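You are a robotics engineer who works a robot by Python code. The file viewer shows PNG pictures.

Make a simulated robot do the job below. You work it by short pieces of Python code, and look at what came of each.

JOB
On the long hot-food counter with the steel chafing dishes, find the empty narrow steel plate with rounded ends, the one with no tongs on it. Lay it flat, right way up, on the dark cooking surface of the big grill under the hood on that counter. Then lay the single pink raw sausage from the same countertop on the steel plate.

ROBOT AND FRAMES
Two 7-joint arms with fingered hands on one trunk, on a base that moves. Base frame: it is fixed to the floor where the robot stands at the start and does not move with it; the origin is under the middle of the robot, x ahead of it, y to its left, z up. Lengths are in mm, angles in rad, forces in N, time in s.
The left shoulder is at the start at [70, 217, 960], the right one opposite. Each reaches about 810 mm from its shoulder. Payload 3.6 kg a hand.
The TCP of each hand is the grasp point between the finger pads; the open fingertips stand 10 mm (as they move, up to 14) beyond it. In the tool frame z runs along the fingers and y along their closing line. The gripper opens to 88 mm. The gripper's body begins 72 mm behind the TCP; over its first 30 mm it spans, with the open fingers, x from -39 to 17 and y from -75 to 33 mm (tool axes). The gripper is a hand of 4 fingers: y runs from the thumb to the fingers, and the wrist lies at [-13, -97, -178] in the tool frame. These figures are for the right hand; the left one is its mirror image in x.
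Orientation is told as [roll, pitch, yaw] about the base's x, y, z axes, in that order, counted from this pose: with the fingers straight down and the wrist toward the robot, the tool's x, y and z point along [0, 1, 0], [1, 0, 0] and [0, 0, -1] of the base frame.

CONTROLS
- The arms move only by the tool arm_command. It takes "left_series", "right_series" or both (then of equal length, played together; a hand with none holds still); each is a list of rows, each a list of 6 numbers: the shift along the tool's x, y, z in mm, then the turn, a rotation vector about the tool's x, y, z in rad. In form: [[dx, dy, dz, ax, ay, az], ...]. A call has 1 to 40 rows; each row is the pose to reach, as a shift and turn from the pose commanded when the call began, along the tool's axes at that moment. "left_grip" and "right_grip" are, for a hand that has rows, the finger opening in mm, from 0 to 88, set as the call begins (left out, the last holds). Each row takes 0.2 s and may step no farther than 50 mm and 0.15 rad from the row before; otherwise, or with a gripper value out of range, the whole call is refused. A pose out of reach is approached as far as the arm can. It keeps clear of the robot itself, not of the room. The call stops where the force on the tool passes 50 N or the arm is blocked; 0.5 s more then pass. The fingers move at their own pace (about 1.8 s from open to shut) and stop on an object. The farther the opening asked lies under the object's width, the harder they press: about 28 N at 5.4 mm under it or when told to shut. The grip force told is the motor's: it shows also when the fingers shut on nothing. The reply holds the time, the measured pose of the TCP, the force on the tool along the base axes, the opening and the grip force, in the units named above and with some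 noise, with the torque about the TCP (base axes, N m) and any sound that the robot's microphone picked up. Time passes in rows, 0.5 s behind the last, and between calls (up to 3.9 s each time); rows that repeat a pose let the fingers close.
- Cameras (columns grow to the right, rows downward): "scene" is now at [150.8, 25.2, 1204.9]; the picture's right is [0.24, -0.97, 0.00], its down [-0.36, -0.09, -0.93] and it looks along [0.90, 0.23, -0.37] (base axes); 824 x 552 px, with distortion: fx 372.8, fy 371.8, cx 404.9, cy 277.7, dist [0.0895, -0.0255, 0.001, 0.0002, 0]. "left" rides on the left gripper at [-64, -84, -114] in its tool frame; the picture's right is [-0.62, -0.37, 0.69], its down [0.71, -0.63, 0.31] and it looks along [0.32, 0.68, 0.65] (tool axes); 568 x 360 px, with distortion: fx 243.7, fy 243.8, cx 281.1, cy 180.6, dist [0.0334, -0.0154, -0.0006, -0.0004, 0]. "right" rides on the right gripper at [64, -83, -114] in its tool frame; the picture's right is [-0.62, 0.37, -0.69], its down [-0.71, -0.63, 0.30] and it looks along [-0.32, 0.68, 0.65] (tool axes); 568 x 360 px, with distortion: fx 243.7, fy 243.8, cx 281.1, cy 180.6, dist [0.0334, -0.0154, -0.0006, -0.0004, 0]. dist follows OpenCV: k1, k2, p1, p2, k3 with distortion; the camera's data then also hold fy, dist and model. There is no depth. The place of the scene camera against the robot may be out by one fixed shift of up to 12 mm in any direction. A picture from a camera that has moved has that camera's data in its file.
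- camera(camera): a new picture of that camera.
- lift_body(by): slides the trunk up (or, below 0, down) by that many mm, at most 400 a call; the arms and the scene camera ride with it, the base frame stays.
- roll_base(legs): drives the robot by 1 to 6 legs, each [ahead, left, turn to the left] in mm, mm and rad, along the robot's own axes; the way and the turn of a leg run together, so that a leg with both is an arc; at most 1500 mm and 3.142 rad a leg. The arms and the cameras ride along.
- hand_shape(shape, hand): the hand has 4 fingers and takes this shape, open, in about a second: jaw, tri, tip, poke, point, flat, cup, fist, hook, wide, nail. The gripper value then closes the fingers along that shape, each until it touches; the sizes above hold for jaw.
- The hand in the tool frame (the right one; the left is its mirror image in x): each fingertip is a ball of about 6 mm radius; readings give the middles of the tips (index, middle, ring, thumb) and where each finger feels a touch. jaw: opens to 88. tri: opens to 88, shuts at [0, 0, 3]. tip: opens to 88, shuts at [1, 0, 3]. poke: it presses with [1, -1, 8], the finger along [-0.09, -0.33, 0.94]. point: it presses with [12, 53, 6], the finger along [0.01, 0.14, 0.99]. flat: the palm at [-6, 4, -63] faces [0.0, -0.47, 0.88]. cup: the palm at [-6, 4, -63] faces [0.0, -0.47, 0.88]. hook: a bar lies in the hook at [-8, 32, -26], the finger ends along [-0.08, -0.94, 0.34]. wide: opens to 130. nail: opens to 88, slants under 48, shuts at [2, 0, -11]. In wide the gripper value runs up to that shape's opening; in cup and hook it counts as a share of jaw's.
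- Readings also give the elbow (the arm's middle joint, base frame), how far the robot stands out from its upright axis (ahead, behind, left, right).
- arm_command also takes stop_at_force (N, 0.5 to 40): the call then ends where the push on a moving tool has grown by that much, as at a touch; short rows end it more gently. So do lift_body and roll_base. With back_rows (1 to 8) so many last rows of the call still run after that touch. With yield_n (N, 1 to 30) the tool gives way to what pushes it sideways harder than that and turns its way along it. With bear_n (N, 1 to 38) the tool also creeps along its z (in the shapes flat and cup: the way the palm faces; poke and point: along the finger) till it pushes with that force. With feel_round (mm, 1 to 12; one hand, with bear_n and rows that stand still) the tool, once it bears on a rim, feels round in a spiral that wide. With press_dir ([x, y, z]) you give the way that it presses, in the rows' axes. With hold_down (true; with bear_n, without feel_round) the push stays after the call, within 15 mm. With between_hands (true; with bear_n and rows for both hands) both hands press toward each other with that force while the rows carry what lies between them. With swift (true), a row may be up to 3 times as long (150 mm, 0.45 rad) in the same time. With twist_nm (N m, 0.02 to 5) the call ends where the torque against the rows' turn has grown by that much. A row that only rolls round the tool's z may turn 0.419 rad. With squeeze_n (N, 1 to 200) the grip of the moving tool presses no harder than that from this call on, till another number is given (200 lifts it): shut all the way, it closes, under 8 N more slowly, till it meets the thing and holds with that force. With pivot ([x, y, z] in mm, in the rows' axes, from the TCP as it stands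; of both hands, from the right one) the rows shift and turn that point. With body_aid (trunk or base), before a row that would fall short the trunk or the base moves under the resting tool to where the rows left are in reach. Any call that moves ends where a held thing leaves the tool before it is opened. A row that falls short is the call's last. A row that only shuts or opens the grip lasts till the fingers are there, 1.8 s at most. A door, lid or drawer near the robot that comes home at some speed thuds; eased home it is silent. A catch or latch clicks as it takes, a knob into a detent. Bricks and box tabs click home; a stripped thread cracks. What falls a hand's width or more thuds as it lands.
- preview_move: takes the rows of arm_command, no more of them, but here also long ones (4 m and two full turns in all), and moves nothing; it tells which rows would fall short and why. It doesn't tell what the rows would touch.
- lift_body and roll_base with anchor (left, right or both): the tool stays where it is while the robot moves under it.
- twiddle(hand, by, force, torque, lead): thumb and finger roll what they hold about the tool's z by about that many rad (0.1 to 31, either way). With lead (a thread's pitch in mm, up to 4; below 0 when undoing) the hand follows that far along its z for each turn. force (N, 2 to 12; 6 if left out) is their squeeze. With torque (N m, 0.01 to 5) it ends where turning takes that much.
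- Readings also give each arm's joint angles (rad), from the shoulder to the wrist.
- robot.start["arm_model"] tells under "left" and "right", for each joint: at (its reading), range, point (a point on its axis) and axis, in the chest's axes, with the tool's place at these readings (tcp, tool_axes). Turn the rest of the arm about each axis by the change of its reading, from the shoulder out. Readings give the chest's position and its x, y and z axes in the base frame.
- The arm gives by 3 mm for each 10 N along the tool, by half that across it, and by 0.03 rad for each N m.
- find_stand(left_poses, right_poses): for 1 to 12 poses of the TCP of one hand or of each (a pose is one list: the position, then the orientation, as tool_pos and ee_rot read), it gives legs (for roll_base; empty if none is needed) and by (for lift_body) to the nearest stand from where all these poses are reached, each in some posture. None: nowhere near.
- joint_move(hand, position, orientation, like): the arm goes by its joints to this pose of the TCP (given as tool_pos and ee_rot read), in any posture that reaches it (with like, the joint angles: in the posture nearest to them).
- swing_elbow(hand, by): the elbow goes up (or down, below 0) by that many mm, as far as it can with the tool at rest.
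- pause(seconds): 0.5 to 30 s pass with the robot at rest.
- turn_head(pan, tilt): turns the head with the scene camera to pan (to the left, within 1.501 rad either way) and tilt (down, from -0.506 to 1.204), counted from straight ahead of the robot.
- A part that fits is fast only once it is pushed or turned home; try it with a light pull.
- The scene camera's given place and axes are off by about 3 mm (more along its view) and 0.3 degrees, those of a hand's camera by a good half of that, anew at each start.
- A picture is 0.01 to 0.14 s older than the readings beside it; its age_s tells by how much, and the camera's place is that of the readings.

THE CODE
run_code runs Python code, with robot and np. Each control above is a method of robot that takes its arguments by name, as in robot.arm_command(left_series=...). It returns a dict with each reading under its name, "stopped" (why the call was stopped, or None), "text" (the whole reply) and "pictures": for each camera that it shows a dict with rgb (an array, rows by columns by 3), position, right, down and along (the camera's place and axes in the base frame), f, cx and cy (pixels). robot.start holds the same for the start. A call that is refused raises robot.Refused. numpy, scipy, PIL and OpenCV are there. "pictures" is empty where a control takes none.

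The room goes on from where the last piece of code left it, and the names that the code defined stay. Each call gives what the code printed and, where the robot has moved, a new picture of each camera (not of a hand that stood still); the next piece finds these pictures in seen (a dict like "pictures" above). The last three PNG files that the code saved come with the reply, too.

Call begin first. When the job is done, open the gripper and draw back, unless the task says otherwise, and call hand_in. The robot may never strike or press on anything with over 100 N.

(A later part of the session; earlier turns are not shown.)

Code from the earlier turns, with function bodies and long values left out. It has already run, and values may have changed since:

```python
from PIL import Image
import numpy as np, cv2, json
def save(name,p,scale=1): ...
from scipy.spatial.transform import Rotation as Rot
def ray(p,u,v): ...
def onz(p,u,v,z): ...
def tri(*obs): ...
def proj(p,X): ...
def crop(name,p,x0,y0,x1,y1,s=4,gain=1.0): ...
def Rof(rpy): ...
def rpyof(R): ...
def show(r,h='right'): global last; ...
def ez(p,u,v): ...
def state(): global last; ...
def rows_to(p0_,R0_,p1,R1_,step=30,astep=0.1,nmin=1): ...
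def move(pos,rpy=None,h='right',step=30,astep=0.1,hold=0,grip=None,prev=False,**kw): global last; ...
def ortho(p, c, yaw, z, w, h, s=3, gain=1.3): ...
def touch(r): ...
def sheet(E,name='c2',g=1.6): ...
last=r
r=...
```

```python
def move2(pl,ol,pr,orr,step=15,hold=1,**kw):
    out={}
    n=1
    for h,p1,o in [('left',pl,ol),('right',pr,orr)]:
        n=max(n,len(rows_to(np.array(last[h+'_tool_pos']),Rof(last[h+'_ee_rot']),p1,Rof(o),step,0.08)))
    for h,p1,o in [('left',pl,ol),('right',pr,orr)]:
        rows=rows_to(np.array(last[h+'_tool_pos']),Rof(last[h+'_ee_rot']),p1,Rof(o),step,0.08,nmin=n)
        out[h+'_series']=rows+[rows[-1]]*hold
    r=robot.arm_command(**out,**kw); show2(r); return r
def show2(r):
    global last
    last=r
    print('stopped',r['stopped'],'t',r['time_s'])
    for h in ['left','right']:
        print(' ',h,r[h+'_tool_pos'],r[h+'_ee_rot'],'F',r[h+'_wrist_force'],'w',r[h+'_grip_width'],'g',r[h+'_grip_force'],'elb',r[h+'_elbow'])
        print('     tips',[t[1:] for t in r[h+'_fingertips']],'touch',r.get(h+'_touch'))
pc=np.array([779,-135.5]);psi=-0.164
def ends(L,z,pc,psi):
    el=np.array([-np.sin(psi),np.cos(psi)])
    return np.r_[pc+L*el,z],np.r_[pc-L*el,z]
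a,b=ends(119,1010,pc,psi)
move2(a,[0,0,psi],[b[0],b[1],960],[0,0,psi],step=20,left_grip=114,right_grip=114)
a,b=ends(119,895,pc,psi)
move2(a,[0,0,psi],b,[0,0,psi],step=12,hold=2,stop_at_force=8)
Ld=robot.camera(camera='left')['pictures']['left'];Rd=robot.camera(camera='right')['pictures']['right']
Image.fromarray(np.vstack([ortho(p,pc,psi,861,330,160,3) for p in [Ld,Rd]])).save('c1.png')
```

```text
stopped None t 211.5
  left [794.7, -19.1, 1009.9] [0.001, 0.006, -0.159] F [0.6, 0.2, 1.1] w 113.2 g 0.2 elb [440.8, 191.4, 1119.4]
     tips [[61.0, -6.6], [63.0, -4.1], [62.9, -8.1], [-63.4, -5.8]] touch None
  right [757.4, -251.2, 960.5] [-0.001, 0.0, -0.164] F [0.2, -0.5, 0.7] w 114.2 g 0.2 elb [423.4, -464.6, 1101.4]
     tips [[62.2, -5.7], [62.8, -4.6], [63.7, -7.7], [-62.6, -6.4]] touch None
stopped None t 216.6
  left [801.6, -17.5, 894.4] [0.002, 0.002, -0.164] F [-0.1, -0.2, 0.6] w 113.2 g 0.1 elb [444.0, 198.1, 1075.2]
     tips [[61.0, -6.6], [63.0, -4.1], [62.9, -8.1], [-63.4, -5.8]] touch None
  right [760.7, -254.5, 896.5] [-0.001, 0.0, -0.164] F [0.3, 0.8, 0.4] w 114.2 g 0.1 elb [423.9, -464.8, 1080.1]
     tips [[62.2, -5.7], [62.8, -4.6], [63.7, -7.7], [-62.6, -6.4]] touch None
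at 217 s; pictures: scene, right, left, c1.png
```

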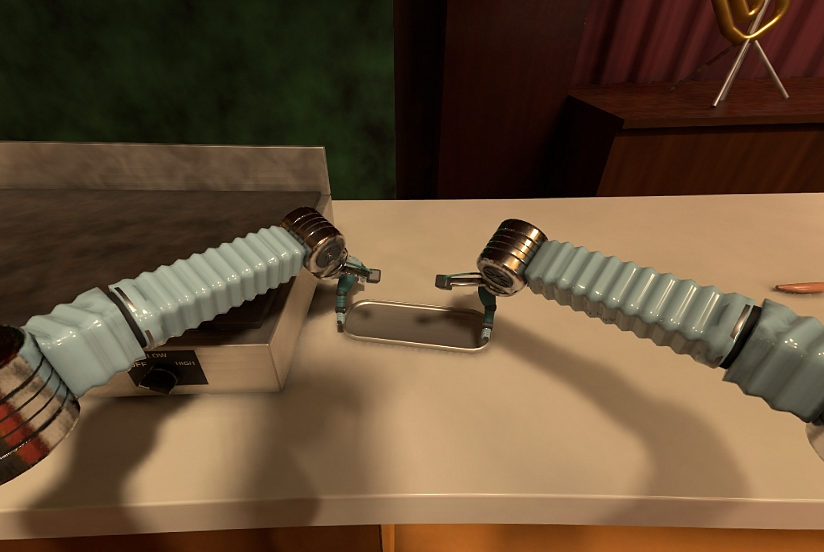

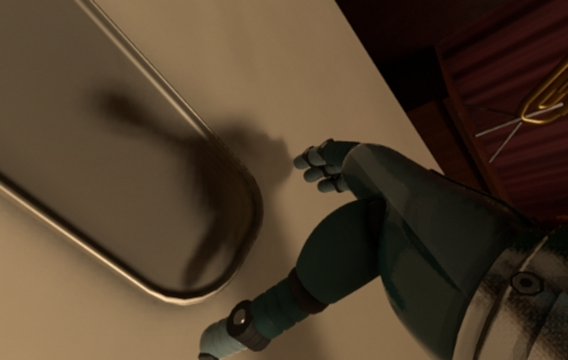

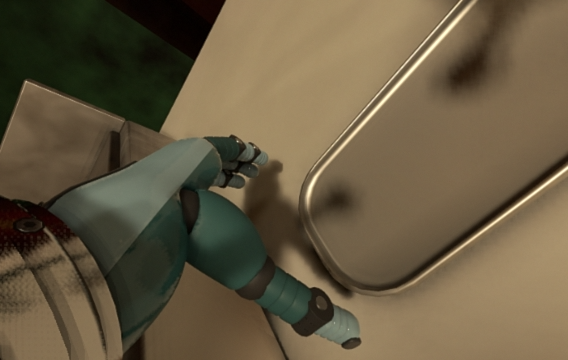

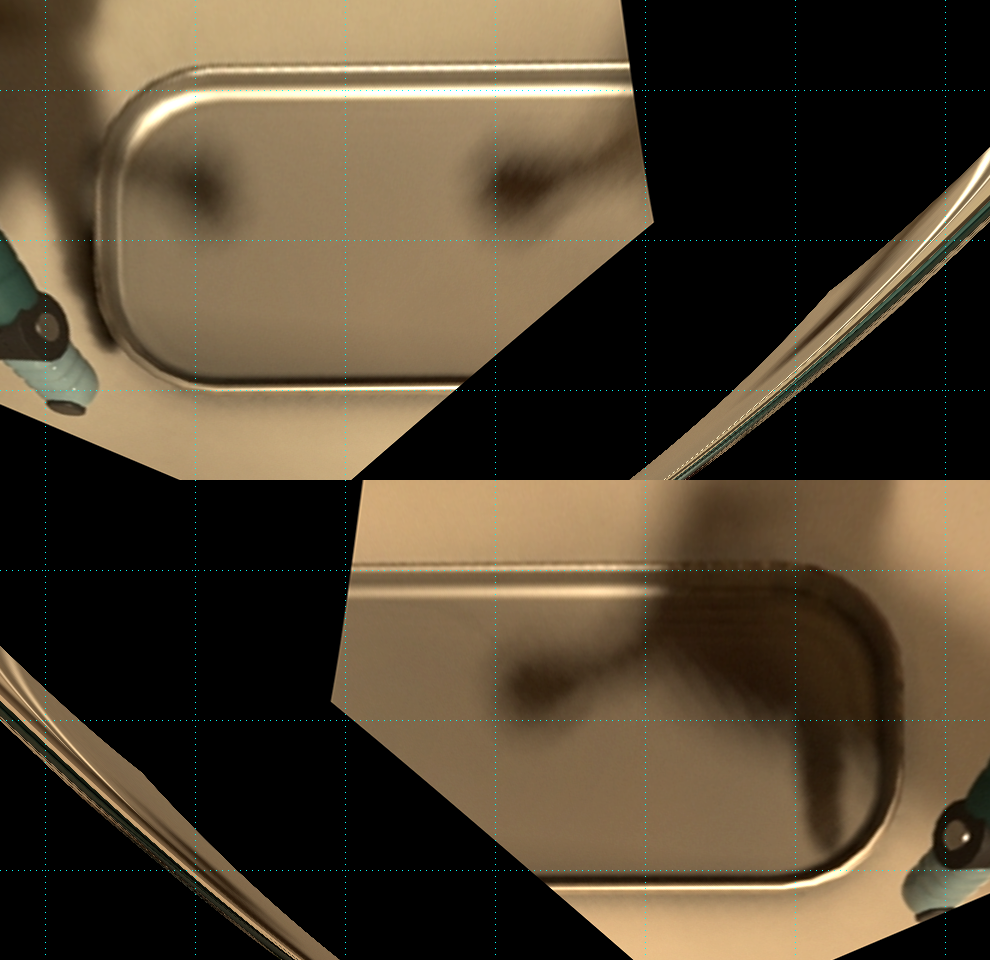

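```python
ea=np.array([np.cos(psi),np.sin(psi),0])
a,_=ends(119,868,pc,psi); _,b=ends(121,868,pc,psi); a=a+3*ea; b=b-1*ea
o=[0,-0.012,psi]
move2(a,o,b,o,step=6,hold=2,stop_at_force=5)
a[2]=b[2]=855
r=move2(a,o,b,o,step=1.5,hold=2,stop_at_force=3)
```

```text
stopped None t 218.3
  left [801.3, -17.7, 867.9] [-0.003, -0.017, -0.165] F [-0.1, 0.9, -0.4] w 113.2 g 0.0 elb [442.5, 198.8, 1061.1]
     tips [[61.0, -6.6], [63.0, -4.1], [62.9, -8.1], [-63.4, -5.8]] touch None
  right [758.6, -254.2, 865.8] [0.0, -0.01, -0.164] F [0.2, 0.2, 0.6] w 114.2 g 0.1 elb [421.9, -471.6, 1070.8]
     tips [[62.2, -5.7], [62.8, -4.6], [63.7, -7.7], [-62.6, -6.4]] touch None
stopped None t 221.0
  left [801.9, -20.7, 856.3] [0.001, -0.016, -0.165] F [-0.5, -0.8, -0.5] w 113.8 g 0.0 elb [443.6, 191.7, 1058.3]
     tips [[61.0, -6.6], [63.0, -4.1], [62.9, -8.1], [-63.8, -7.2]] touch None
  right [758.6, -253.6, 855.5] [0.001, -0.019, -0.164] F [0.2, 0.5, -0.5] w 114.3 g 0.0 elb [420.2, -469.5, 1064.6]
     tips [[62.2, -5.7], [62.8, -4.6], [63.7, -7.7], [-62.6, -6.4]] touch None
at 221 s; pictures: scene, right, left
```

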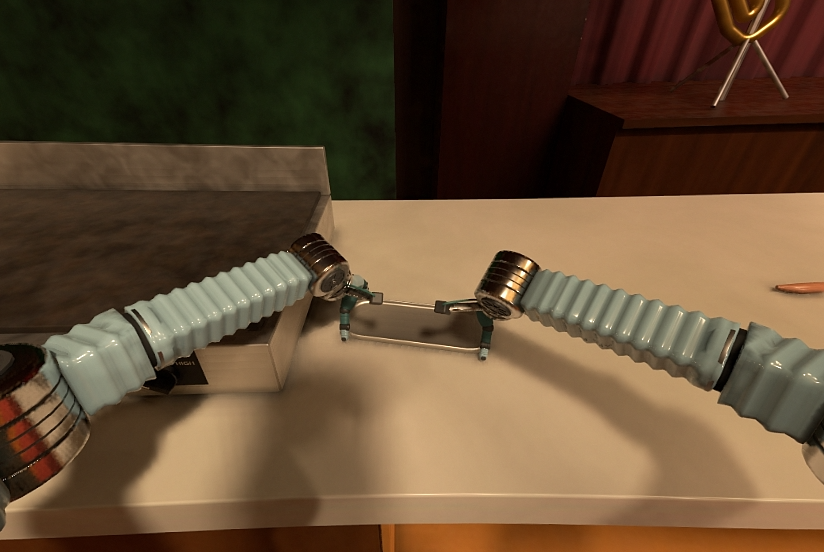

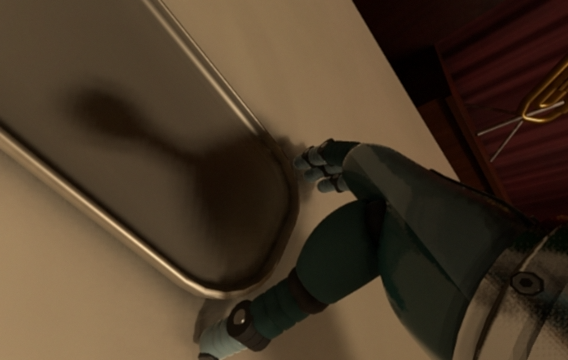

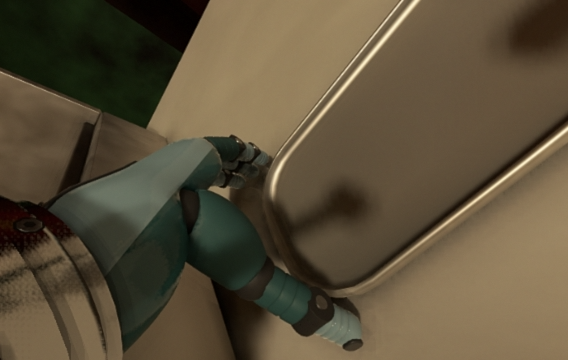

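```python
z6=[[0,0,0,0,0,0]]
r=robot.arm_command(left_series=z6*10,right_series=z6*10,left_grip=70,right_grip=70,squeeze_n=7); show2(r)
r=robot.pause(seconds=1.5); show2(r)
def both():
    return robot.camera(camera='left')['pictures']['left'],robot.camera(camera='right')['pictures']['right']
def sheet2(E,name='c2',g=1.5):
    Image.fromarray(np.clip(np.vstack([np.hstack([l['rgb'],r_['rgb']]) for l,r_ in E])*g,0,255).astype(np.uint8)).save(name+'.png')
E=[both()]; sheet2(E)
```

```text
stopped None t 223.8
  left [801.8, -19.3, 857.5] [0.001, -0.013, -0.165] F [-0.6, 0.5, 2.3] w 104.1 g 7.1 elb [446.3, 192.0, 1056.0]
     tips [[58.9, -3.0], [60.2, -1.6], [51.8, -0.9], [-59.8, -4.2]] touch [[-5.0, 55.8, -3.5], [9.4, 56.1, -2.6], None, [0.3, -54.0, -4.6]]
  right [758.0, -253.6, 857.2] [0.0, -0.019, -0.163] F [1.5, 0.2, 1.0] w 108.2 g 6.8 elb [420.2, -469.5, 1064.6]
     tips [[59.8, -3.5], [59.3, -2.7], [55.1, -1.8], [-59.1, -4.7]] touch [[5.3, 56.5, -4.6], [-8.3, 56.7, -3.0], None, [0.0, -54.0, -5.9]]
stopped None t 225.3
  left [802.2, -19.5, 857.6] [0.001, -0.013, -0.165] F [0.3, 0.3, 2.1] w 103.8 g 7.1 elb [441.3, 194.7, 1053.7]
     tips [[58.9, -3.0], [58.8, -1.1], [51.8, -0.9], [-59.4, -4.1]] touch [[-4.5, 54.8, -3.3], [9.3, 54.9, -1.1], None, [0.7, -54.8, -5.3]]
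  right [758.0, -253.6, 857.1] [0.0, -0.019, -0.163] F [1.4, 0.1, 2.9] w 108.2 g 6.5 elb [420.2, -469.5, 1064.6]
     tips [[59.8, -3.5], [59.3, -2.7], [55.1, -1.8], [-60.4, -4.3]] touch [[5.1, 55.6, -3.9], [-10.2, 55.9, -3.5], None, [-0.5, -53.8, -6.0]]
at 225 s; pictures: scene, right, left, c2.png
```

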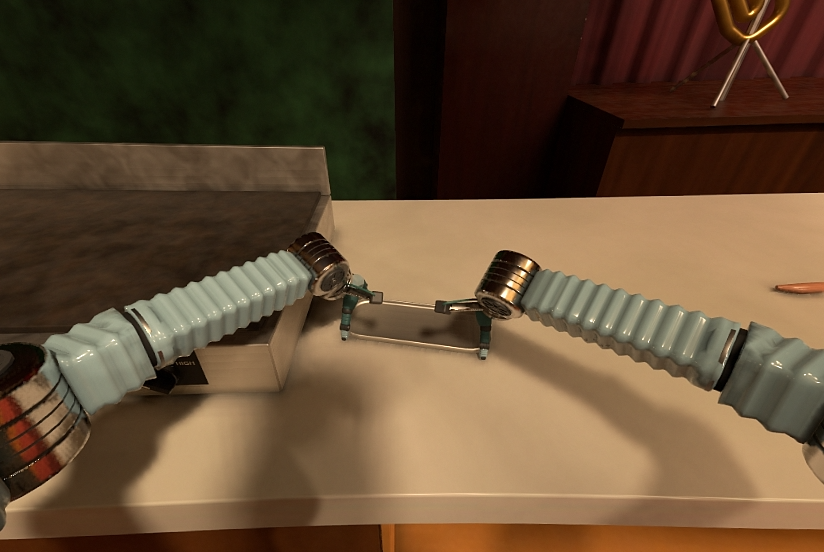

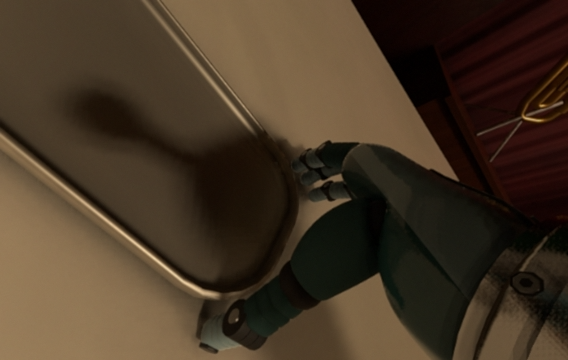

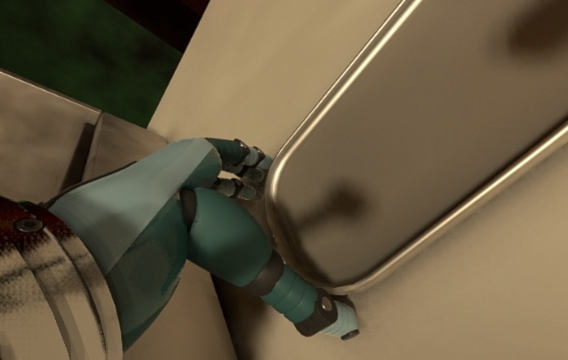

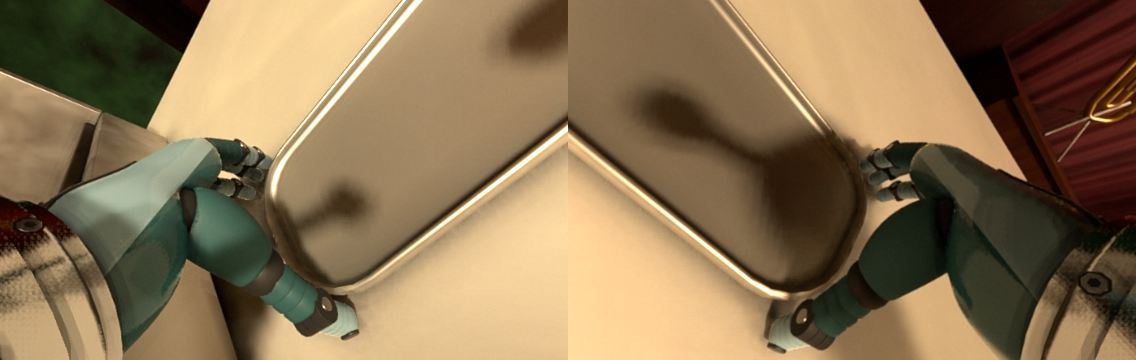

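```python
up=[[0,0,-1*i,0,0,0] for i in range(1,7)]
r=robot.arm_command(left_series=up,right_series=up); show2(r)
if not r['stopped']:
    r=robot.roll_base(legs=[[0,-80,0]]); show2(r)
    pl=np.array(r['left_tool_pos']);pr=np.array(r['right_tool_pos'])
    mid=(pl+pr)/2; Q=Rot.from_euler('z',0.164).as_matrix(); sh=np.array([15,0,0])
    r=move2(mid+sh+Q@(pl-mid),[0,-0.013,0],mid+sh+Q@(pr-mid),[0,-0.019,0],step=3)
```

```text
stopped None t 226.9
  left [802.7, -19.4, 860.9] [0.001, -0.013, -0.165] F [-0.3, 0.0, 0.0] w 103.4 g 7.1 elb [441.7, 195.4, 1062.2]
     tips [[57.9, -2.8], [58.8, -1.1], [51.8, -0.9], [-59.4, -4.1]] touch [[-5.9, 55.4, -2.3], [8.7, 54.0, -1.0], None, [-0.2, -54.6, -4.8]]
  right [759.9, -254.3, 862.7] [0.0, -0.019, -0.165] F [1.1, 0.0, -1.3] w 108.1 g 6.6 elb [417.0, -468.8, 1066.4]
     tips [[59.8, -3.5], [59.3, -2.7], [55.1, -1.8], [-58.1, -4.3]] touch [[5.1, 56.2, -4.9], [-8.9, 55.8, -3.1], None, [0.3, -53.8, -6.2]]
stopped None t 229.2
  left [802.1, -97.4, 862.0] [0.001, -0.013, -0.167] F [-0.3, -0.2, 0.1] w 103.4 g 7.3 elb [444.0, 118.7, 1059.9]
     tips [[57.9, -2.8], [58.8, -1.1], [51.8, -0.9], [-59.4, -4.1]] touch [[-4.9, 54.7, -2.7], [9.6, 55.5, -0.5], None, [-0.4, -55.9, -5.5]]
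  right [757.9, -332.4, 863.9] [0.001, -0.015, -0.167] F [-0.4, -0.5, -0.6] w 108.1 g 7.2 elb [420.2, -545.8, 1068.9]
     tips [[59.8, -3.5], [59.3, -2.7], [55.1, -1.8], [-58.1, -4.3]] touch [[4.8, 56.8, -3.8], [-9.6, 56.0, -3.2], None, [-0.7, -54.5, -6.4]]
stopped None t 232.0
  left [798.1, -95.8, 862.3] [0.0, -0.012, 0.0] F [-0.5, -0.3, -0.9] w 103.3 g 6.8 elb [444.5, 118.4, 1061.9]
     tips [[57.9, -2.8], [58.8, -1.1], [51.8, -0.9], [-59.4, -4.1]] touch [[-4.8, 55.5, -2.7], [8.9, 54.6, -1.3], None, [0.5, -55.3, -4.4]]
  right [793.8, -332.7, 862.6] [0.0, -0.019, -0.001] F [-0.8, -0.3, 0.0] w 107.6 g 7.2 elb [428.4, -533.5, 1066.1]
     tips [[59.2, -4.6], [59.3, -2.7], [55.1, -1.8], [-58.1, -4.3]] touch [[4.7, 55.9, -3.1], [-10.0, 55.1, -3.1], None, [-0.2, -54.3, -5.8]]
at 232 s; pictures: scene, right, left
```

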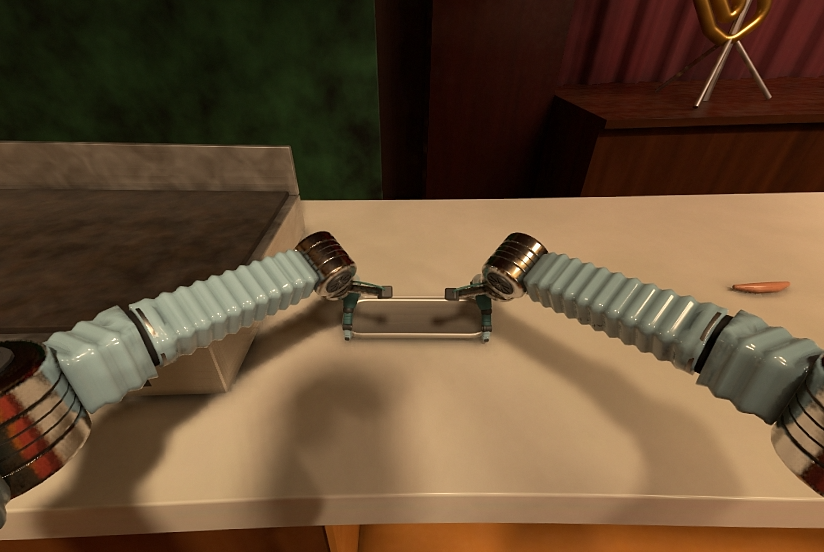

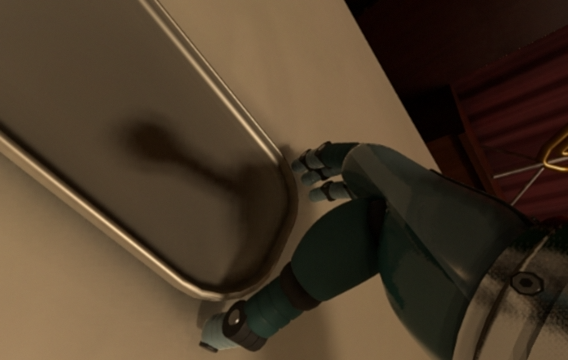

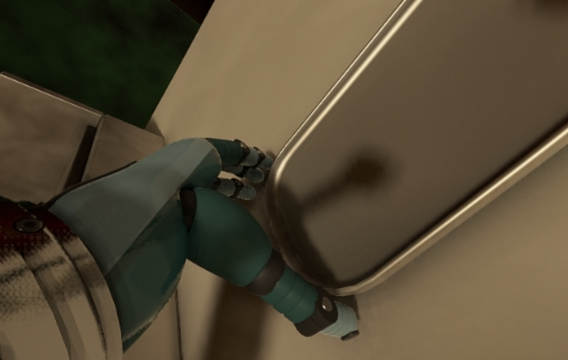

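```python
dn=[[0,0,1*i,0,0,0] for i in range(1,7)]
r=robot.arm_command(left_series=dn,right_series=dn); show2(r)
r=robot.arm_command(left_series=z6*5,right_series=z6*5,left_grip=120,right_grip=120); show2(r)
up=[[0,0,-6*i,0,0,0] for i in range(1,9)]
r=robot.arm_command(left_series=up,right_series=up); show2(r)
robot.hand_shape(shape='tip',hand='left'); last=robot.hand_shape(shape='tip',hand='right')
pc=np.array([796,-214.5]);psi=0
a,b=ends(150,895,pc,psi)
r=move2(a,[-0.28,0,0],b,[0.28,0,0],step=8,hold=4,left_grip=40,right_grip=40,squeeze_n=200)
print(r['left_fingertips'],r['right_fingertips'])
Ld,Rd=both()
Image.fromarray(np.vstack([ortho(p,pc,psi,861,330,160,3) for p in [Ld,Rd]])).save('c1.png')
```

```text
stopped None t 233.5
  left [798.9, -96.1, 857.7] [-0.001, -0.014, -0.002] F [-0.7, 0.8, 1.6] w 102.9 g 7.3 elb [444.7, 114.0, 1060.1]
     tips [[57.9, -2.8], [58.8, -1.1], [51.8, -0.9], [-59.4, -4.1]] touch [[-4.7, 53.9, -3.6], [8.8, 55.5, -0.9], None, [0.4, -55.1, -5.3]]
  right [793.2, -333.4, 858.3] [0.0, -0.02, -0.003] F [-0.6, -0.7, 0.7] w 107.7 g 7.7 elb [429.0, -532.0, 1064.0]
     tips [[59.2, -4.6], [59.3, -2.7], [55.1, -1.8], [-58.1, -4.3]] touch [[5.1, 55.7, -4.5], [-9.2, 55.3, -3.3], None, [0.1, -54.4, -6.2]]
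stopped None t 235.4
  left [798.3, -95.9, 855.9] [-0.001, -0.014, 0.0] F [-0.1, -0.3, -0.6] w 120.8 g 0.1 elb [446.3, 113.0, 1055.7]
     tips [[64.9, -7.8], [66.2, -7.0], [65.6, -9.9], [-66.7, -9.0]] touch None
  right [793.2, -333.2, 857.8] [-0.002, -0.018, -0.004] F [-0.7, 0.7, -0.3] w 122.5 g 0.0 elb [429.2, -530.9, 1063.1]
     tips [[64.9, -7.9], [66.9, -7.6], [65.9, -10.6], [-66.2, -8.6]] touch None
stopped None t 237.4
  left [796.6, -95.9, 903.3] [-0.001, -0.014, 0.0] F [0.7, 0.1, 0.7] w 120.8 g 0.1 elb [443.5, 122.3, 1074.9]
     tips [[64.9, -7.8], [66.2, -7.0], [65.6, -9.9], [-66.7, -9.0]] touch None
  right [791.2, -333.8, 904.6] [0.001, -0.019, -0.004] F [-0.7, 1.3, 0.7] w 122.5 g 0.1 elb [429.2, -534.9, 1083.0]
     tips [[64.9, -7.9], [66.9, -7.6], [65.9, -10.6], [-66.2, -8.6]] touch None
stopped None t 241.2
  left [796.5, -63.4, 896.3] [-0.279, 0.003, 0.004] F [-0.5, 0.1, 0.2] w 38.7 g 0.0 elb [422.1, 165.0, 1059.9]
     tips [[26.6, 4.2], [-2.9, -39.7], [-6.0, -45.9], [-27.3, 2.5]] touch None
  right [797.5, -365.0, 896.0] [0.28, -0.001, -0.001] F [0.5, 0.4, 0.3] w 38.5 g 0.1 elb [407.9, -563.7, 1061.9]
     tips [[26.1, 3.2], [-3.1, -38.9], [-5.5, -47.5], [-27.6, 1.6]] touch None
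[[-0.1, 26.6, 4.2], [7.4, -2.9, -39.7], [20.8, -6.0, -45.9], [-0.2, -27.3, 2.5]] [[-0.7, 26.1, 3.2], [-7.7, -3.1, -38.9], [-21.0, -5.5, -47.5], [0.5, -27.6, 1.6]]
at 241 s; pictures: scene, right, left, c1.png
```

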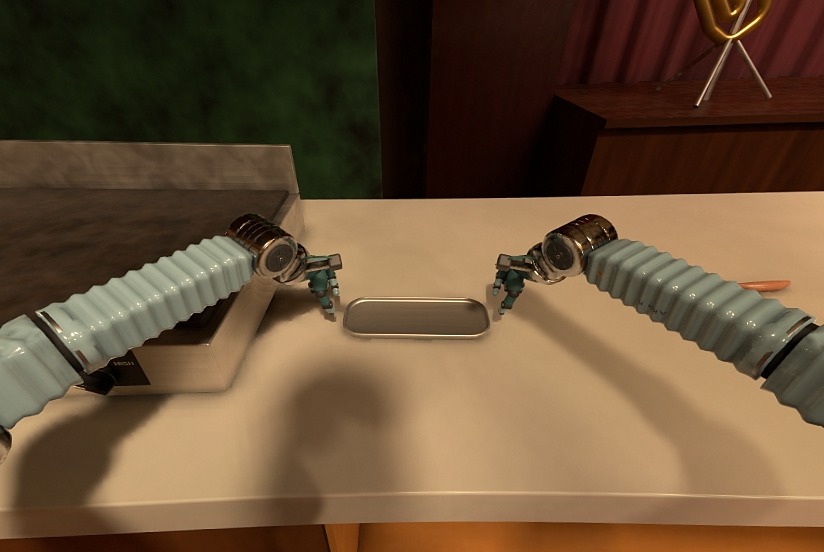

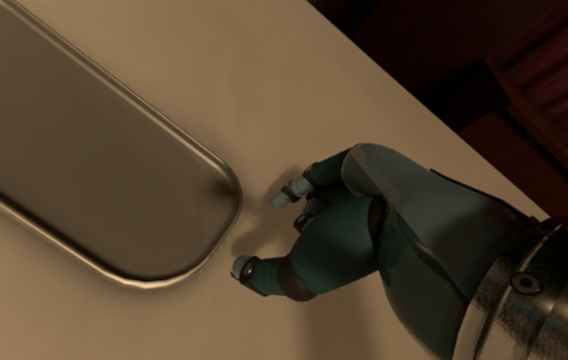

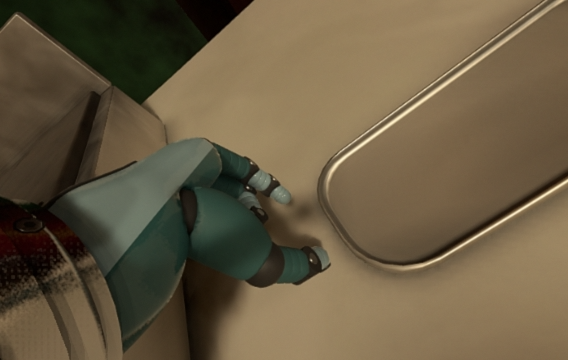

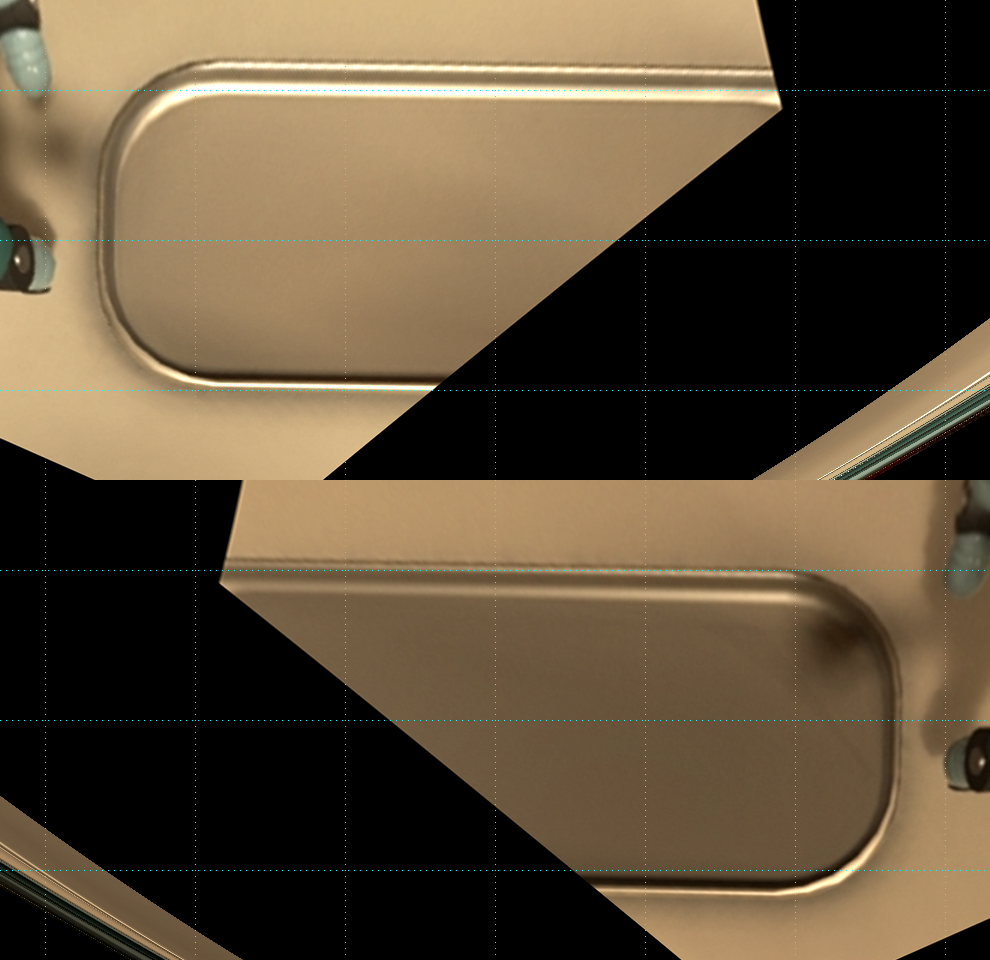

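```python
ol=[-0.28,-0.028,-0.018];orr=[0.28,-0.028,-0.018]
r=move2([800,-69,868],ol,[793,-362,868],orr,step=6,hold=2,stop_at_force=5)
r=move([800,-69,852],ol,h='left',step=0.7,stop_at_force=2)
r=move([793,-362,852],orr,h='right',step=0.7,stop_at_force=2)
show2(state())
```

```text
stopped None t 242.9
  left [800.5, -71.2, 867.9] [-0.28, -0.028, -0.023] F [0.0, -0.2, 0.9] w 38.7 g 0.0 elb [420.3, 159.8, 1044.9]
     tips [[26.6, 4.2], [-2.9, -39.7], [-6.0, -45.9], [-27.3, 2.5]] touch None
  right [793.5, -362.5, 867.1] [0.284, -0.021, -0.011] F [-0.1, -0.5, 0.9] w 38.7 g 0.0 elb [400.1, -570.3, 1047.4]
     tips [[26.1, 3.2], [-3.1, -38.9], [-5.7, -45.9], [-27.6, 1.6]] touch None
{'stopped': "stopped in row 14 (left hand): the force on the tool changed by as much as was asked; the commanded pose now lies on the row's line, as far along as the tool got", 'time_s': 246.3, 'left_tool_pos': [799.9, -69.4, 861.6], 'left_ee_rot': [-0.28, -0.028, -0.023], 'left_wrist_force': [-0.6, -0.3, 1.2], 'left_ft_torque': [-0.02, 0.0, 0.0], 'left_grip_width': 39.3, 'left_grip_force': 0.0, 'left_elbow': [421.7, 158.6, 1041.1], 'robot x, y, heading': [112.0, -189.0, -0.002], 'chest position': [111.4, -185.9, 1093.8]}
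{'stopped': "stopped in row 12 (right hand): the force on the tool changed by as much as was asked; the commanded pose now lies on the row's line, as far along as the tool got", 'time_s': 249.3, 'right_tool_pos': [792.5, -363.3, 860.7], 'right_ee_rot': [0.282, -0.021, -0.011], 'right_wrist_force': [0.2, 0.0, -0.2], 'right_ft_torque': [-0.02, 0.03, 0.02], 'right_grip_width': 38.7, 'right_grip_force': 0.0, 'right_elbow': [402.1, -570.6, 1050.4], 'robot x, y, heading': [112.0, -189.0, -0.002], 'chest position': [111.4, -185.8, 1093.8]}
stopped None t 249.8
  left [799.8, -69.2, 861.7] [-0.28, -0.028, -0.023] F [-0.2, -0.4, -0.2] w 39.3 g 0.1 elb [421.7, 158.6, 1041.1]
     tips [[26.6, 4.2], [-2.9, -39.7], [-6.0, -45.9], [-27.3, 2.5]] touch [None, None, None, [4.6, -29.3, 10.1]]
  right [792.5, -361.4, 861.6] [0.284, -0.021, -0.011] F [-0.1, 0.0, 0.3] w 37.4 g 0.1 elb [402.1, -570.6, 1050.4]
     tips [[26.1, 3.2], [-3.1, -38.9], [-5.7, -45.9], [-25.7, 2.6]] touch [None, None, None, [-5.2, -29.6, 10.1]]
at 250 s; pictures: scene, right, left
```

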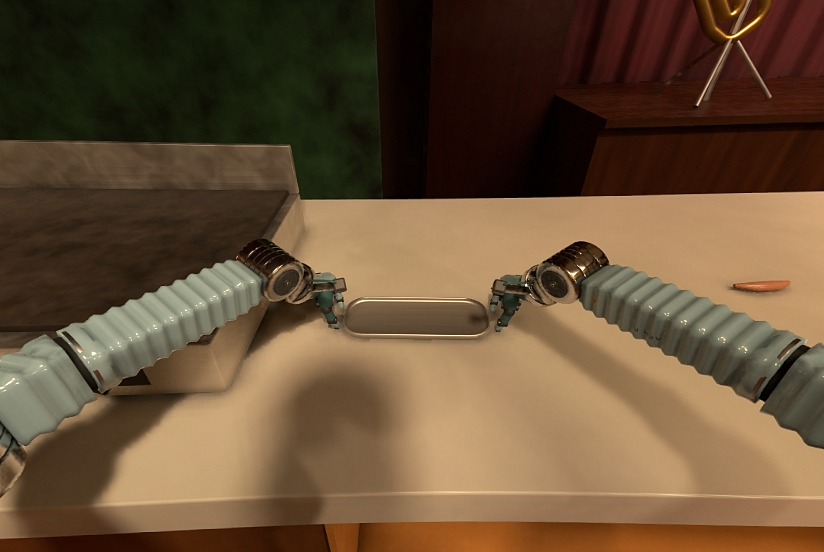

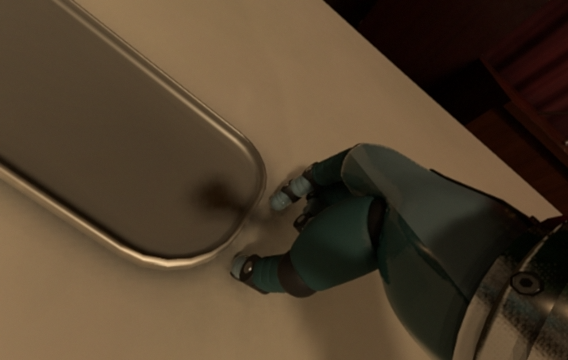

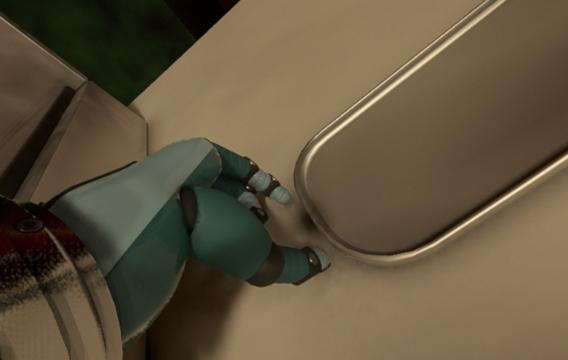

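```python
def shift2(dl,dr,n=3,hold=2,**kw):
    out={}
    for h,d in [('left',dl),('right',dr)]:
        R=Rof(last[h+'_ee_rot']); v=R.T@np.array(d,float)
        rows=[list(map(float,np.r_[v*(i+1)/n,0,0,0])) for i in range(n)]
        out[h+'_series']=rows+[rows[-1]]*hold
    r=robot.arm_command(**out,**kw); show2(r); return r
ol=[-0.28,-0.005,-0.018];orr=[0.28,-0.005,-0.018]
r=move2([800,-72,861.3],ol,[793,-359.5,861.3],orr,step=1,hold=2)
for i in range(6):
    r=shift2([0,-1.5,0],[0,1.5,0],hold=4)
    f=(r['left_wrist_force'][1]-r['right_wrist_force'][1])/2
    print('squeeze',f)
    if f>5: break
E=[both()]; sheet2(E)
```

```text
stopped None t 250.9
  left [801.0, -70.2, 861.9] [-0.281, -0.005, -0.014] F [-0.5, 0.0, -0.1] w 38.9 g 0.1 elb [425.8, 157.7, 1043.8]
     tips [[26.6, 4.2], [-2.9, -39.7], [-6.0, -45.9], [-27.3, 2.5]] touch None
  right [792.4, -363.4, 860.8] [0.272, -0.013, -0.02] F [0.3, 0.2, 0.0] w 39.0 g 0.0 elb [405.1, -566.2, 1046.2]
     tips [[26.1, 3.2], [-3.1, -38.9], [-5.7, -45.9], [-26.7, 2.0]] touch None
stopped None t 252.4
  left [799.6, -72.9, 862.7] [-0.281, -0.005, -0.016] F [0.2, -0.4, 0.3] w 38.9 g 0.0 elb [425.3, 156.1, 1040.0]
     tips [[26.6, 4.2], [-2.9, -39.7], [-6.0, -45.9], [-27.3, 2.5]] touch None
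  right [793.2, -359.4, 860.5] [0.275, -0.012, -0.021] F [-0.1, -0.2, -1.1] w 38.7 g 0.0 elb [407.1, -568.2, 1048.2]
     tips [[26.1, 3.2], [-3.1, -38.9], [-5.7, -45.9], [-26.7, 2.0]] touch None
squeeze -0.1
stopped None t 253.9
  left [800.2, -73.9, 860.9] [-0.281, -0.008, -0.017] F [0.0, 1.1, 0.4] w 39.9 g 0.0 elb [425.3, 156.5, 1043.0]
     tips [[26.6, 4.2], [-2.9, -39.7], [-6.0, -45.9], [-27.0, 2.1]] touch None
  right [793.3, -358.3, 859.9] [0.275, -0.012, -0.021] F [0.6, -0.4, -0.6] w 38.7 g 0.1 elb [405.7, -564.0, 1049.3]
     tips [[26.1, 3.2], [-3.1, -38.9], [-5.7, -45.9], [-26.7, 2.0]] touch None
squeeze 0.75
stopped None t 255.4
  left [799.5, -73.6, 860.3] [-0.282, -0.006, -0.016] F [0.2, 2.1, 0.9] w 40.8 g 0.0 elb [422.0, 152.1, 1040.4]
     tips [[25.9, 2.7], [-2.9, -39.7], [-6.0, -45.9], [-27.0, 2.1]] touch [[-4.9, 26.3, 4.2], None, None, [0.8, -28.4, 5.5]]
  right [792.0, -358.0, 861.8] [0.275, -0.012, -0.021] F [0.3, -1.4, 1.3] w 39.5 g 0.0 elb [405.5, -564.8, 1049.0]
     tips [[26.1, 2.5], [-3.1, -38.9], [-5.7, -45.9], [-25.3, 2.9]] touch [[5.6, 26.3, 4.0], None, None, [1.4, -26.7, 6.7]]
squeeze 1.75
stopped None t 257.3
  left [801.0, -76.3, 860.3] [-0.28, -0.004, -0.017] F [0.1, 3.3, 1.8] w 40.5 g 0.0 elb [425.5, 150.5, 1041.9]
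     tips [[25.9, 2.7], [-2.9, -39.7], [-6.0, -45.9], [-26.7, 3.1]] touch [[-4.0, 26.0, 4.0], None, None, [-1.7, -28.1, 5.2]]
  right [792.3, -357.5, 861.8] [0.274, -0.013, -0.02] F [-0.4, -3.6, -0.3] w 39.9 g 0.0 elb [406.3, -562.3, 1048.6]
     tips [[26.6, 3.7], [-3.1, -38.9], [-5.7, -45.9], [-27.1, 2.4]] touch [[3.7, 27.1, 5.5], None, None, [4.8, -26.9, 3.0]]
squeeze 3.45
stopped None t 259.2
  left [800.6, -76.0, 860.0] [-0.275, -0.005, -0.014] F [0.4, 5.7, 0.9] w 40.5 g 0.1 elb [425.5, 150.5, 1041.9]
     tips [[25.9, 2.7], [-2.9, -39.7], [-6.0, -45.9], [-27.3, 1.9]] touch [[-4.3, 26.1, 4.0], None, None, [-3.5, -27.9, 6.5]]
  right [793.6, -356.2, 861.1] [0.272, -0.013, -0.02] F [0.3, -6.2, 0.6] w 40.0 g 0.1 elb [407.3, -565.8, 1047.6]
     tips [[26.6, 3.7], [-3.1, -38.9], [-5.7, -45.9], [-27.1, 2.4]] touch [[4.1, 25.6, 4.4], None, None, [4.3, -28.1, 5.2]]
squeeze 5.95
at 259 s; pictures: scene, right, left, c2.png
```

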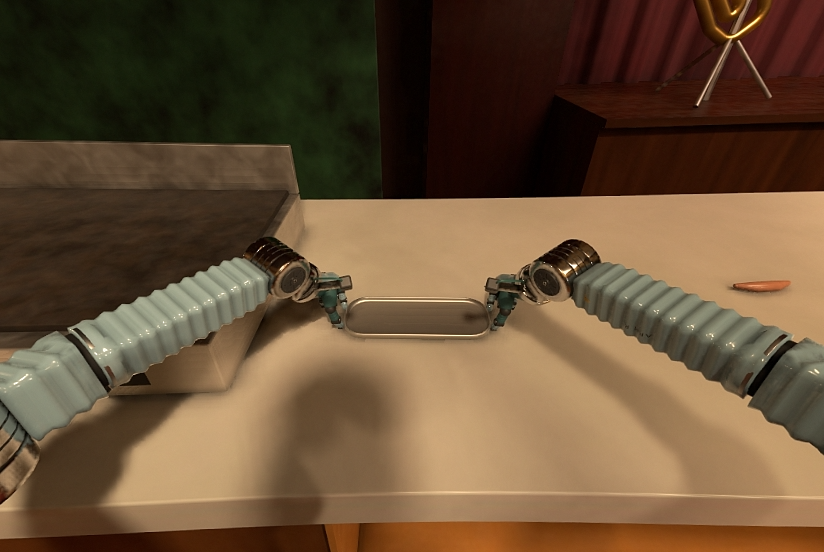

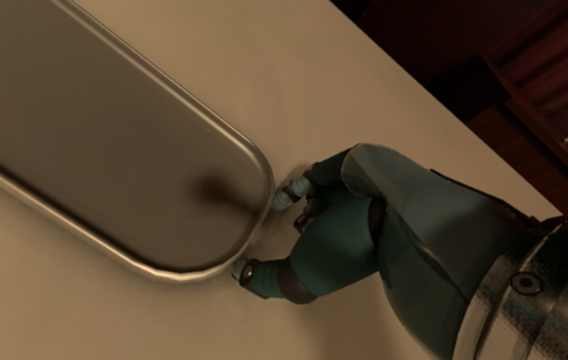

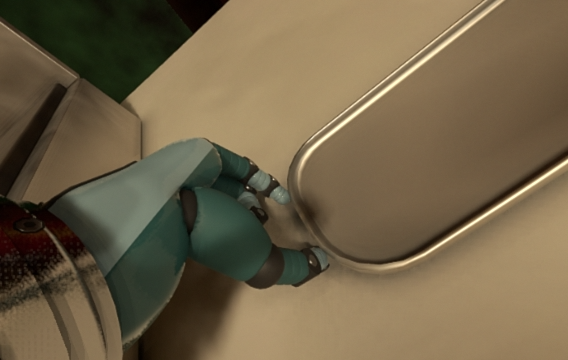

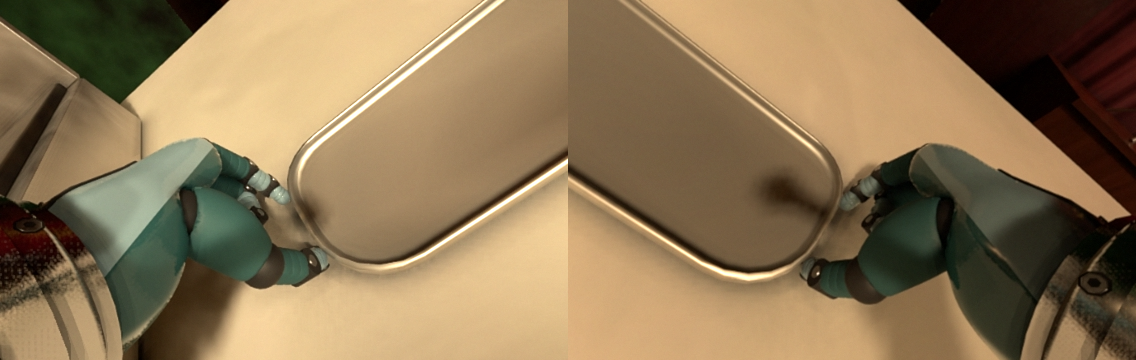

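```python
r=shift2([0,-1.5,0],[0,1.5,0],hold=4)
E=[both()]
r=robot.lift_body(by=12); show2(r)
E.append(both())
r=robot.pause(seconds=10); show2(r)
E.append(both()); sheet2(E)
```

```text
stopped None t 260.7
  left [800.7, -76.1, 860.5] [-0.275, -0.005, -0.014] F [-1.0, 8.7, 2.0] w 38.7 g 0.1 elb [425.7, 152.4, 1041.2]
     tips [[26.4, 4.1], [-2.9, -39.7], [-6.0, -45.9], [-27.5, 2.8]] touch [[-3.6, 25.7, 5.3], None, None, [-2.1, -28.6, 6.7]]
  right [793.3, -356.4, 861.1] [0.27, -0.01, -0.02] F [-0.8, -6.9, 0.9] w 40.9 g 0.1 elb [405.9, -563.3, 1048.7]
     tips [[25.6, 3.0], [-3.1, -38.9], [-5.7, -45.9], [-27.1, 2.4]] touch [[3.8, 25.8, 3.2], None, None, [4.4, -28.0, 5.7]]
stopped None t 261.6
  left [800.1, -75.6, 871.2] [-0.275, -0.003, -0.012] F [0.1, 7.1, 0.4] w 39.8 g 0.0 elb [428.5, 150.0, 1052.0]
     tips [[26.4, 4.1], [-2.9, -39.7], [-6.0, -45.9], [-27.0, 2.5]] touch [[-3.5, 26.3, 5.5], None, None, [-3.7, -28.0, 6.1]]
  right [795.3, -356.2, 871.5] [0.27, -0.008, -0.021] F [-0.2, -7.1, -1.4] w 40.2 g 0.0 elb [406.2, -564.0, 1057.9]
     tips [[25.6, 3.0], [-3.1, -38.9], [-5.7, -45.9], [-27.1, 2.4]] touch [[3.7, 25.8, 5.6], None, None, [3.5, -27.5, 6.0]]
stopped None t 271.7
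  left [801.1, -78.0, 872.2] [-0.275, -0.004, -0.012] F [0.5, 6.6, -1.1] w 38.9 g 0.0 elb [428.5, 150.0, 1052.0]
     tips [[25.3, 3.4], [-2.9, -39.7], [-6.0, -45.9], [-26.8, 3.5]] touch [[-4.0, 25.8, 5.5], None, None, [-3.2, -26.9, 4.7]]
  right [795.0, -355.9, 872.0] [0.27, -0.01, -0.02] F [0.6, -7.3, 0.0] w 39.2 g 0.0 elb [407.7, -563.1, 1058.7]
     tips [[25.6, 3.0], [-3.1, -38.9], [-5.7, -45.9], [-26.6, 2.7]] touch [[4.2, 25.9, 4.4], None, None, [4.1, -26.8, 6.1]]
at 272 s; pictures: scene, right, left, c2.png
```

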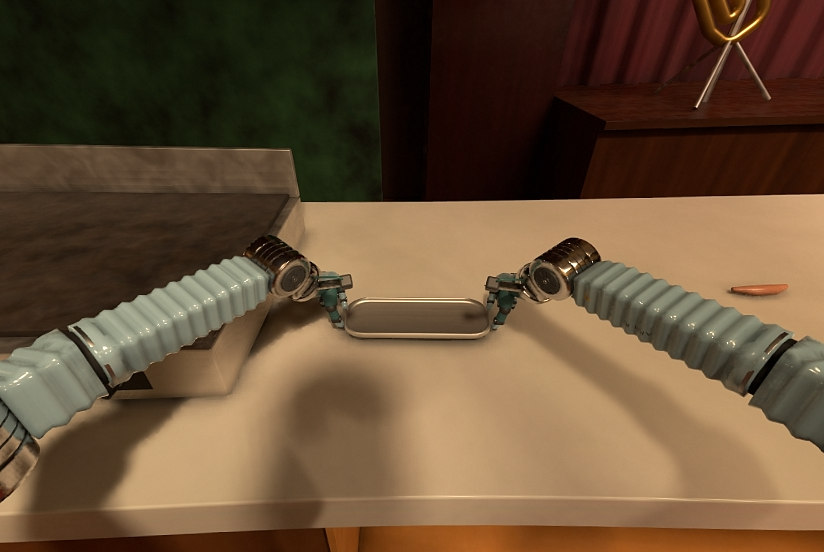

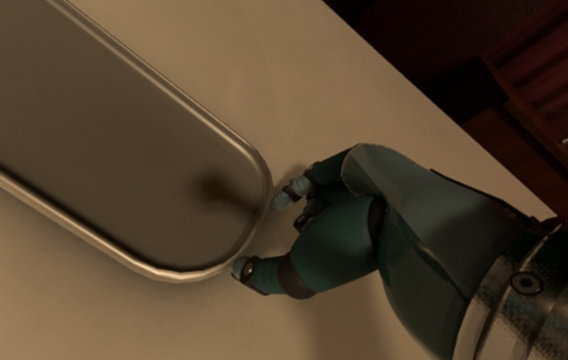

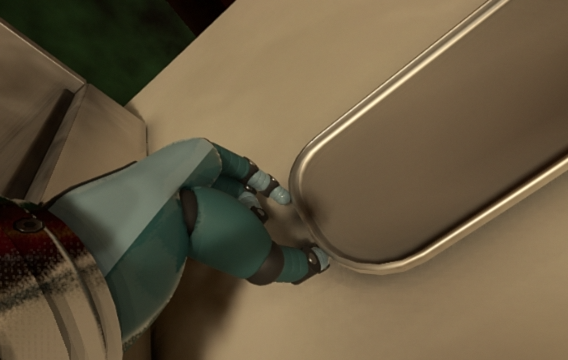

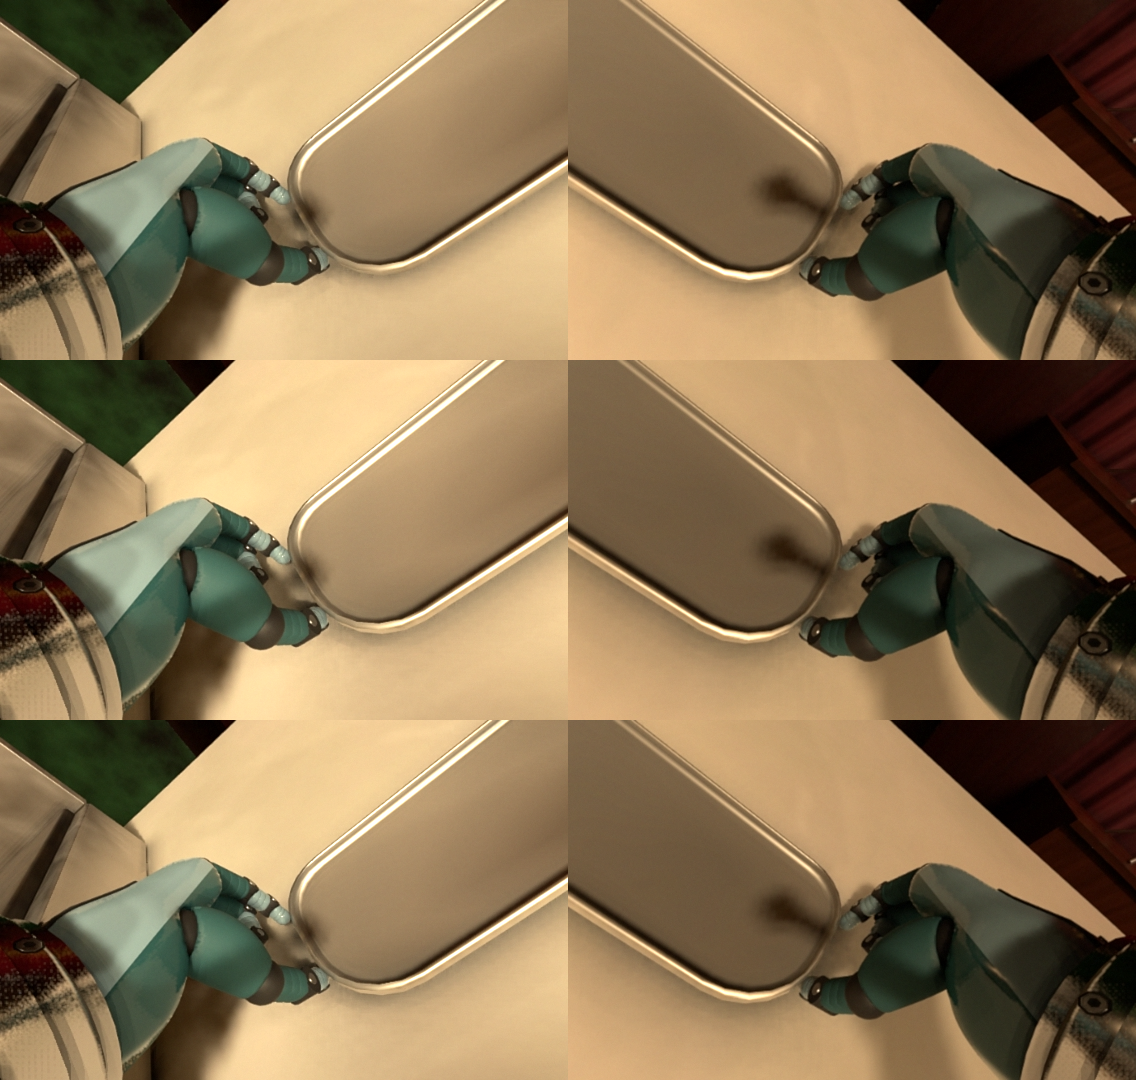

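```python
E=[E[0]]
r=robot.lift_body(by=20); show2(r)
r=robot.roll_base(legs=[[0,-150,0]]); show2(r)
r=robot.roll_base(legs=[[0,150,0]]); show2(r)
E.append(both()); sheet2(E)
print(r['robot x, y, heading'])
```

```text
stopped None t 272.6
  left [800.1, -76.2, 890.6] [-0.273, -0.002, -0.01] F [0.3, 7.6, -0.7] w 40.2 g 0.0 elb [425.2, 154.9, 1074.0]
     tips [[25.3, 3.4], [-2.9, -39.7], [-6.0, -45.9], [-27.2, 1.6]] touch [[-4.5, 25.9, 5.1], None, None, [-3.5, -27.8, 4.2]]
  right [795.2, -356.8, 890.2] [0.27, -0.008, -0.021] F [0.6, -6.9, 0.0] w 40.6 g 0.0 elb [408.9, -562.2, 1079.9]
     tips [[25.6, 3.0], [-3.1, -38.9], [-5.7, -45.9], [-27.4, 1.6]] touch [[4.7, 25.8, 5.3], None, None, [2.4, -27.4, 4.6]]
stopped None t 275.8
  left [800.2, -222.9, 890.9] [-0.275, -0.002, -0.009] F [0.1, 7.8, -1.2] w 40.2 g 0.0 elb [426.2, 4.8, 1075.6]
     tips [[25.3, 3.4], [-2.9, -39.7], [-6.0, -45.9], [-27.2, 1.6]] touch [[-4.0, 26.0, 4.3], None, None, [-2.7, -27.1, 4.9]]
  right [795.8, -502.7, 890.7] [0.268, -0.009, -0.017] F [0.2, -7.0, -0.2] w 40.7 g 0.0 elb [409.9, -710.7, 1080.8]
     tips [[25.6, 3.0], [-3.1, -38.9], [-5.7, -45.9], [-25.4, 2.9]] touch [[4.0, 25.8, 4.4], None, None, [4.2, -27.1, 5.4]]
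stopped None t 279.1
  left [801.2, -72.1, 889.9] [-0.274, -0.004, -0.007] F [-0.6, 6.8, -1.3] w 40.8 g 0.0 elb [423.1, 155.5, 1074.4]
     tips [[25.3, 3.4], [-2.9, -39.7], [-6.0, -45.9], [-27.2, 1.6]] touch [[-3.3, 26.4, 3.5], None, None, [-3.1, -27.8, 5.1]]
  right [795.0, -351.0, 892.4] [0.268, -0.009, -0.015] F [-0.5, -7.3, -0.1] w 39.3 g 0.1 elb [409.3, -559.2, 1081.0]
     tips [[25.6, 3.0], [-3.1, -38.9], [-5.7, -45.9], [-26.8, 2.4]] touch [[4.1, 25.4, 5.2], None, None, [4.3, -27.6, 6.2]]
[112.0, -186.5, 0.006]
at 279 s; pictures: scene, right, left, c2.png
```

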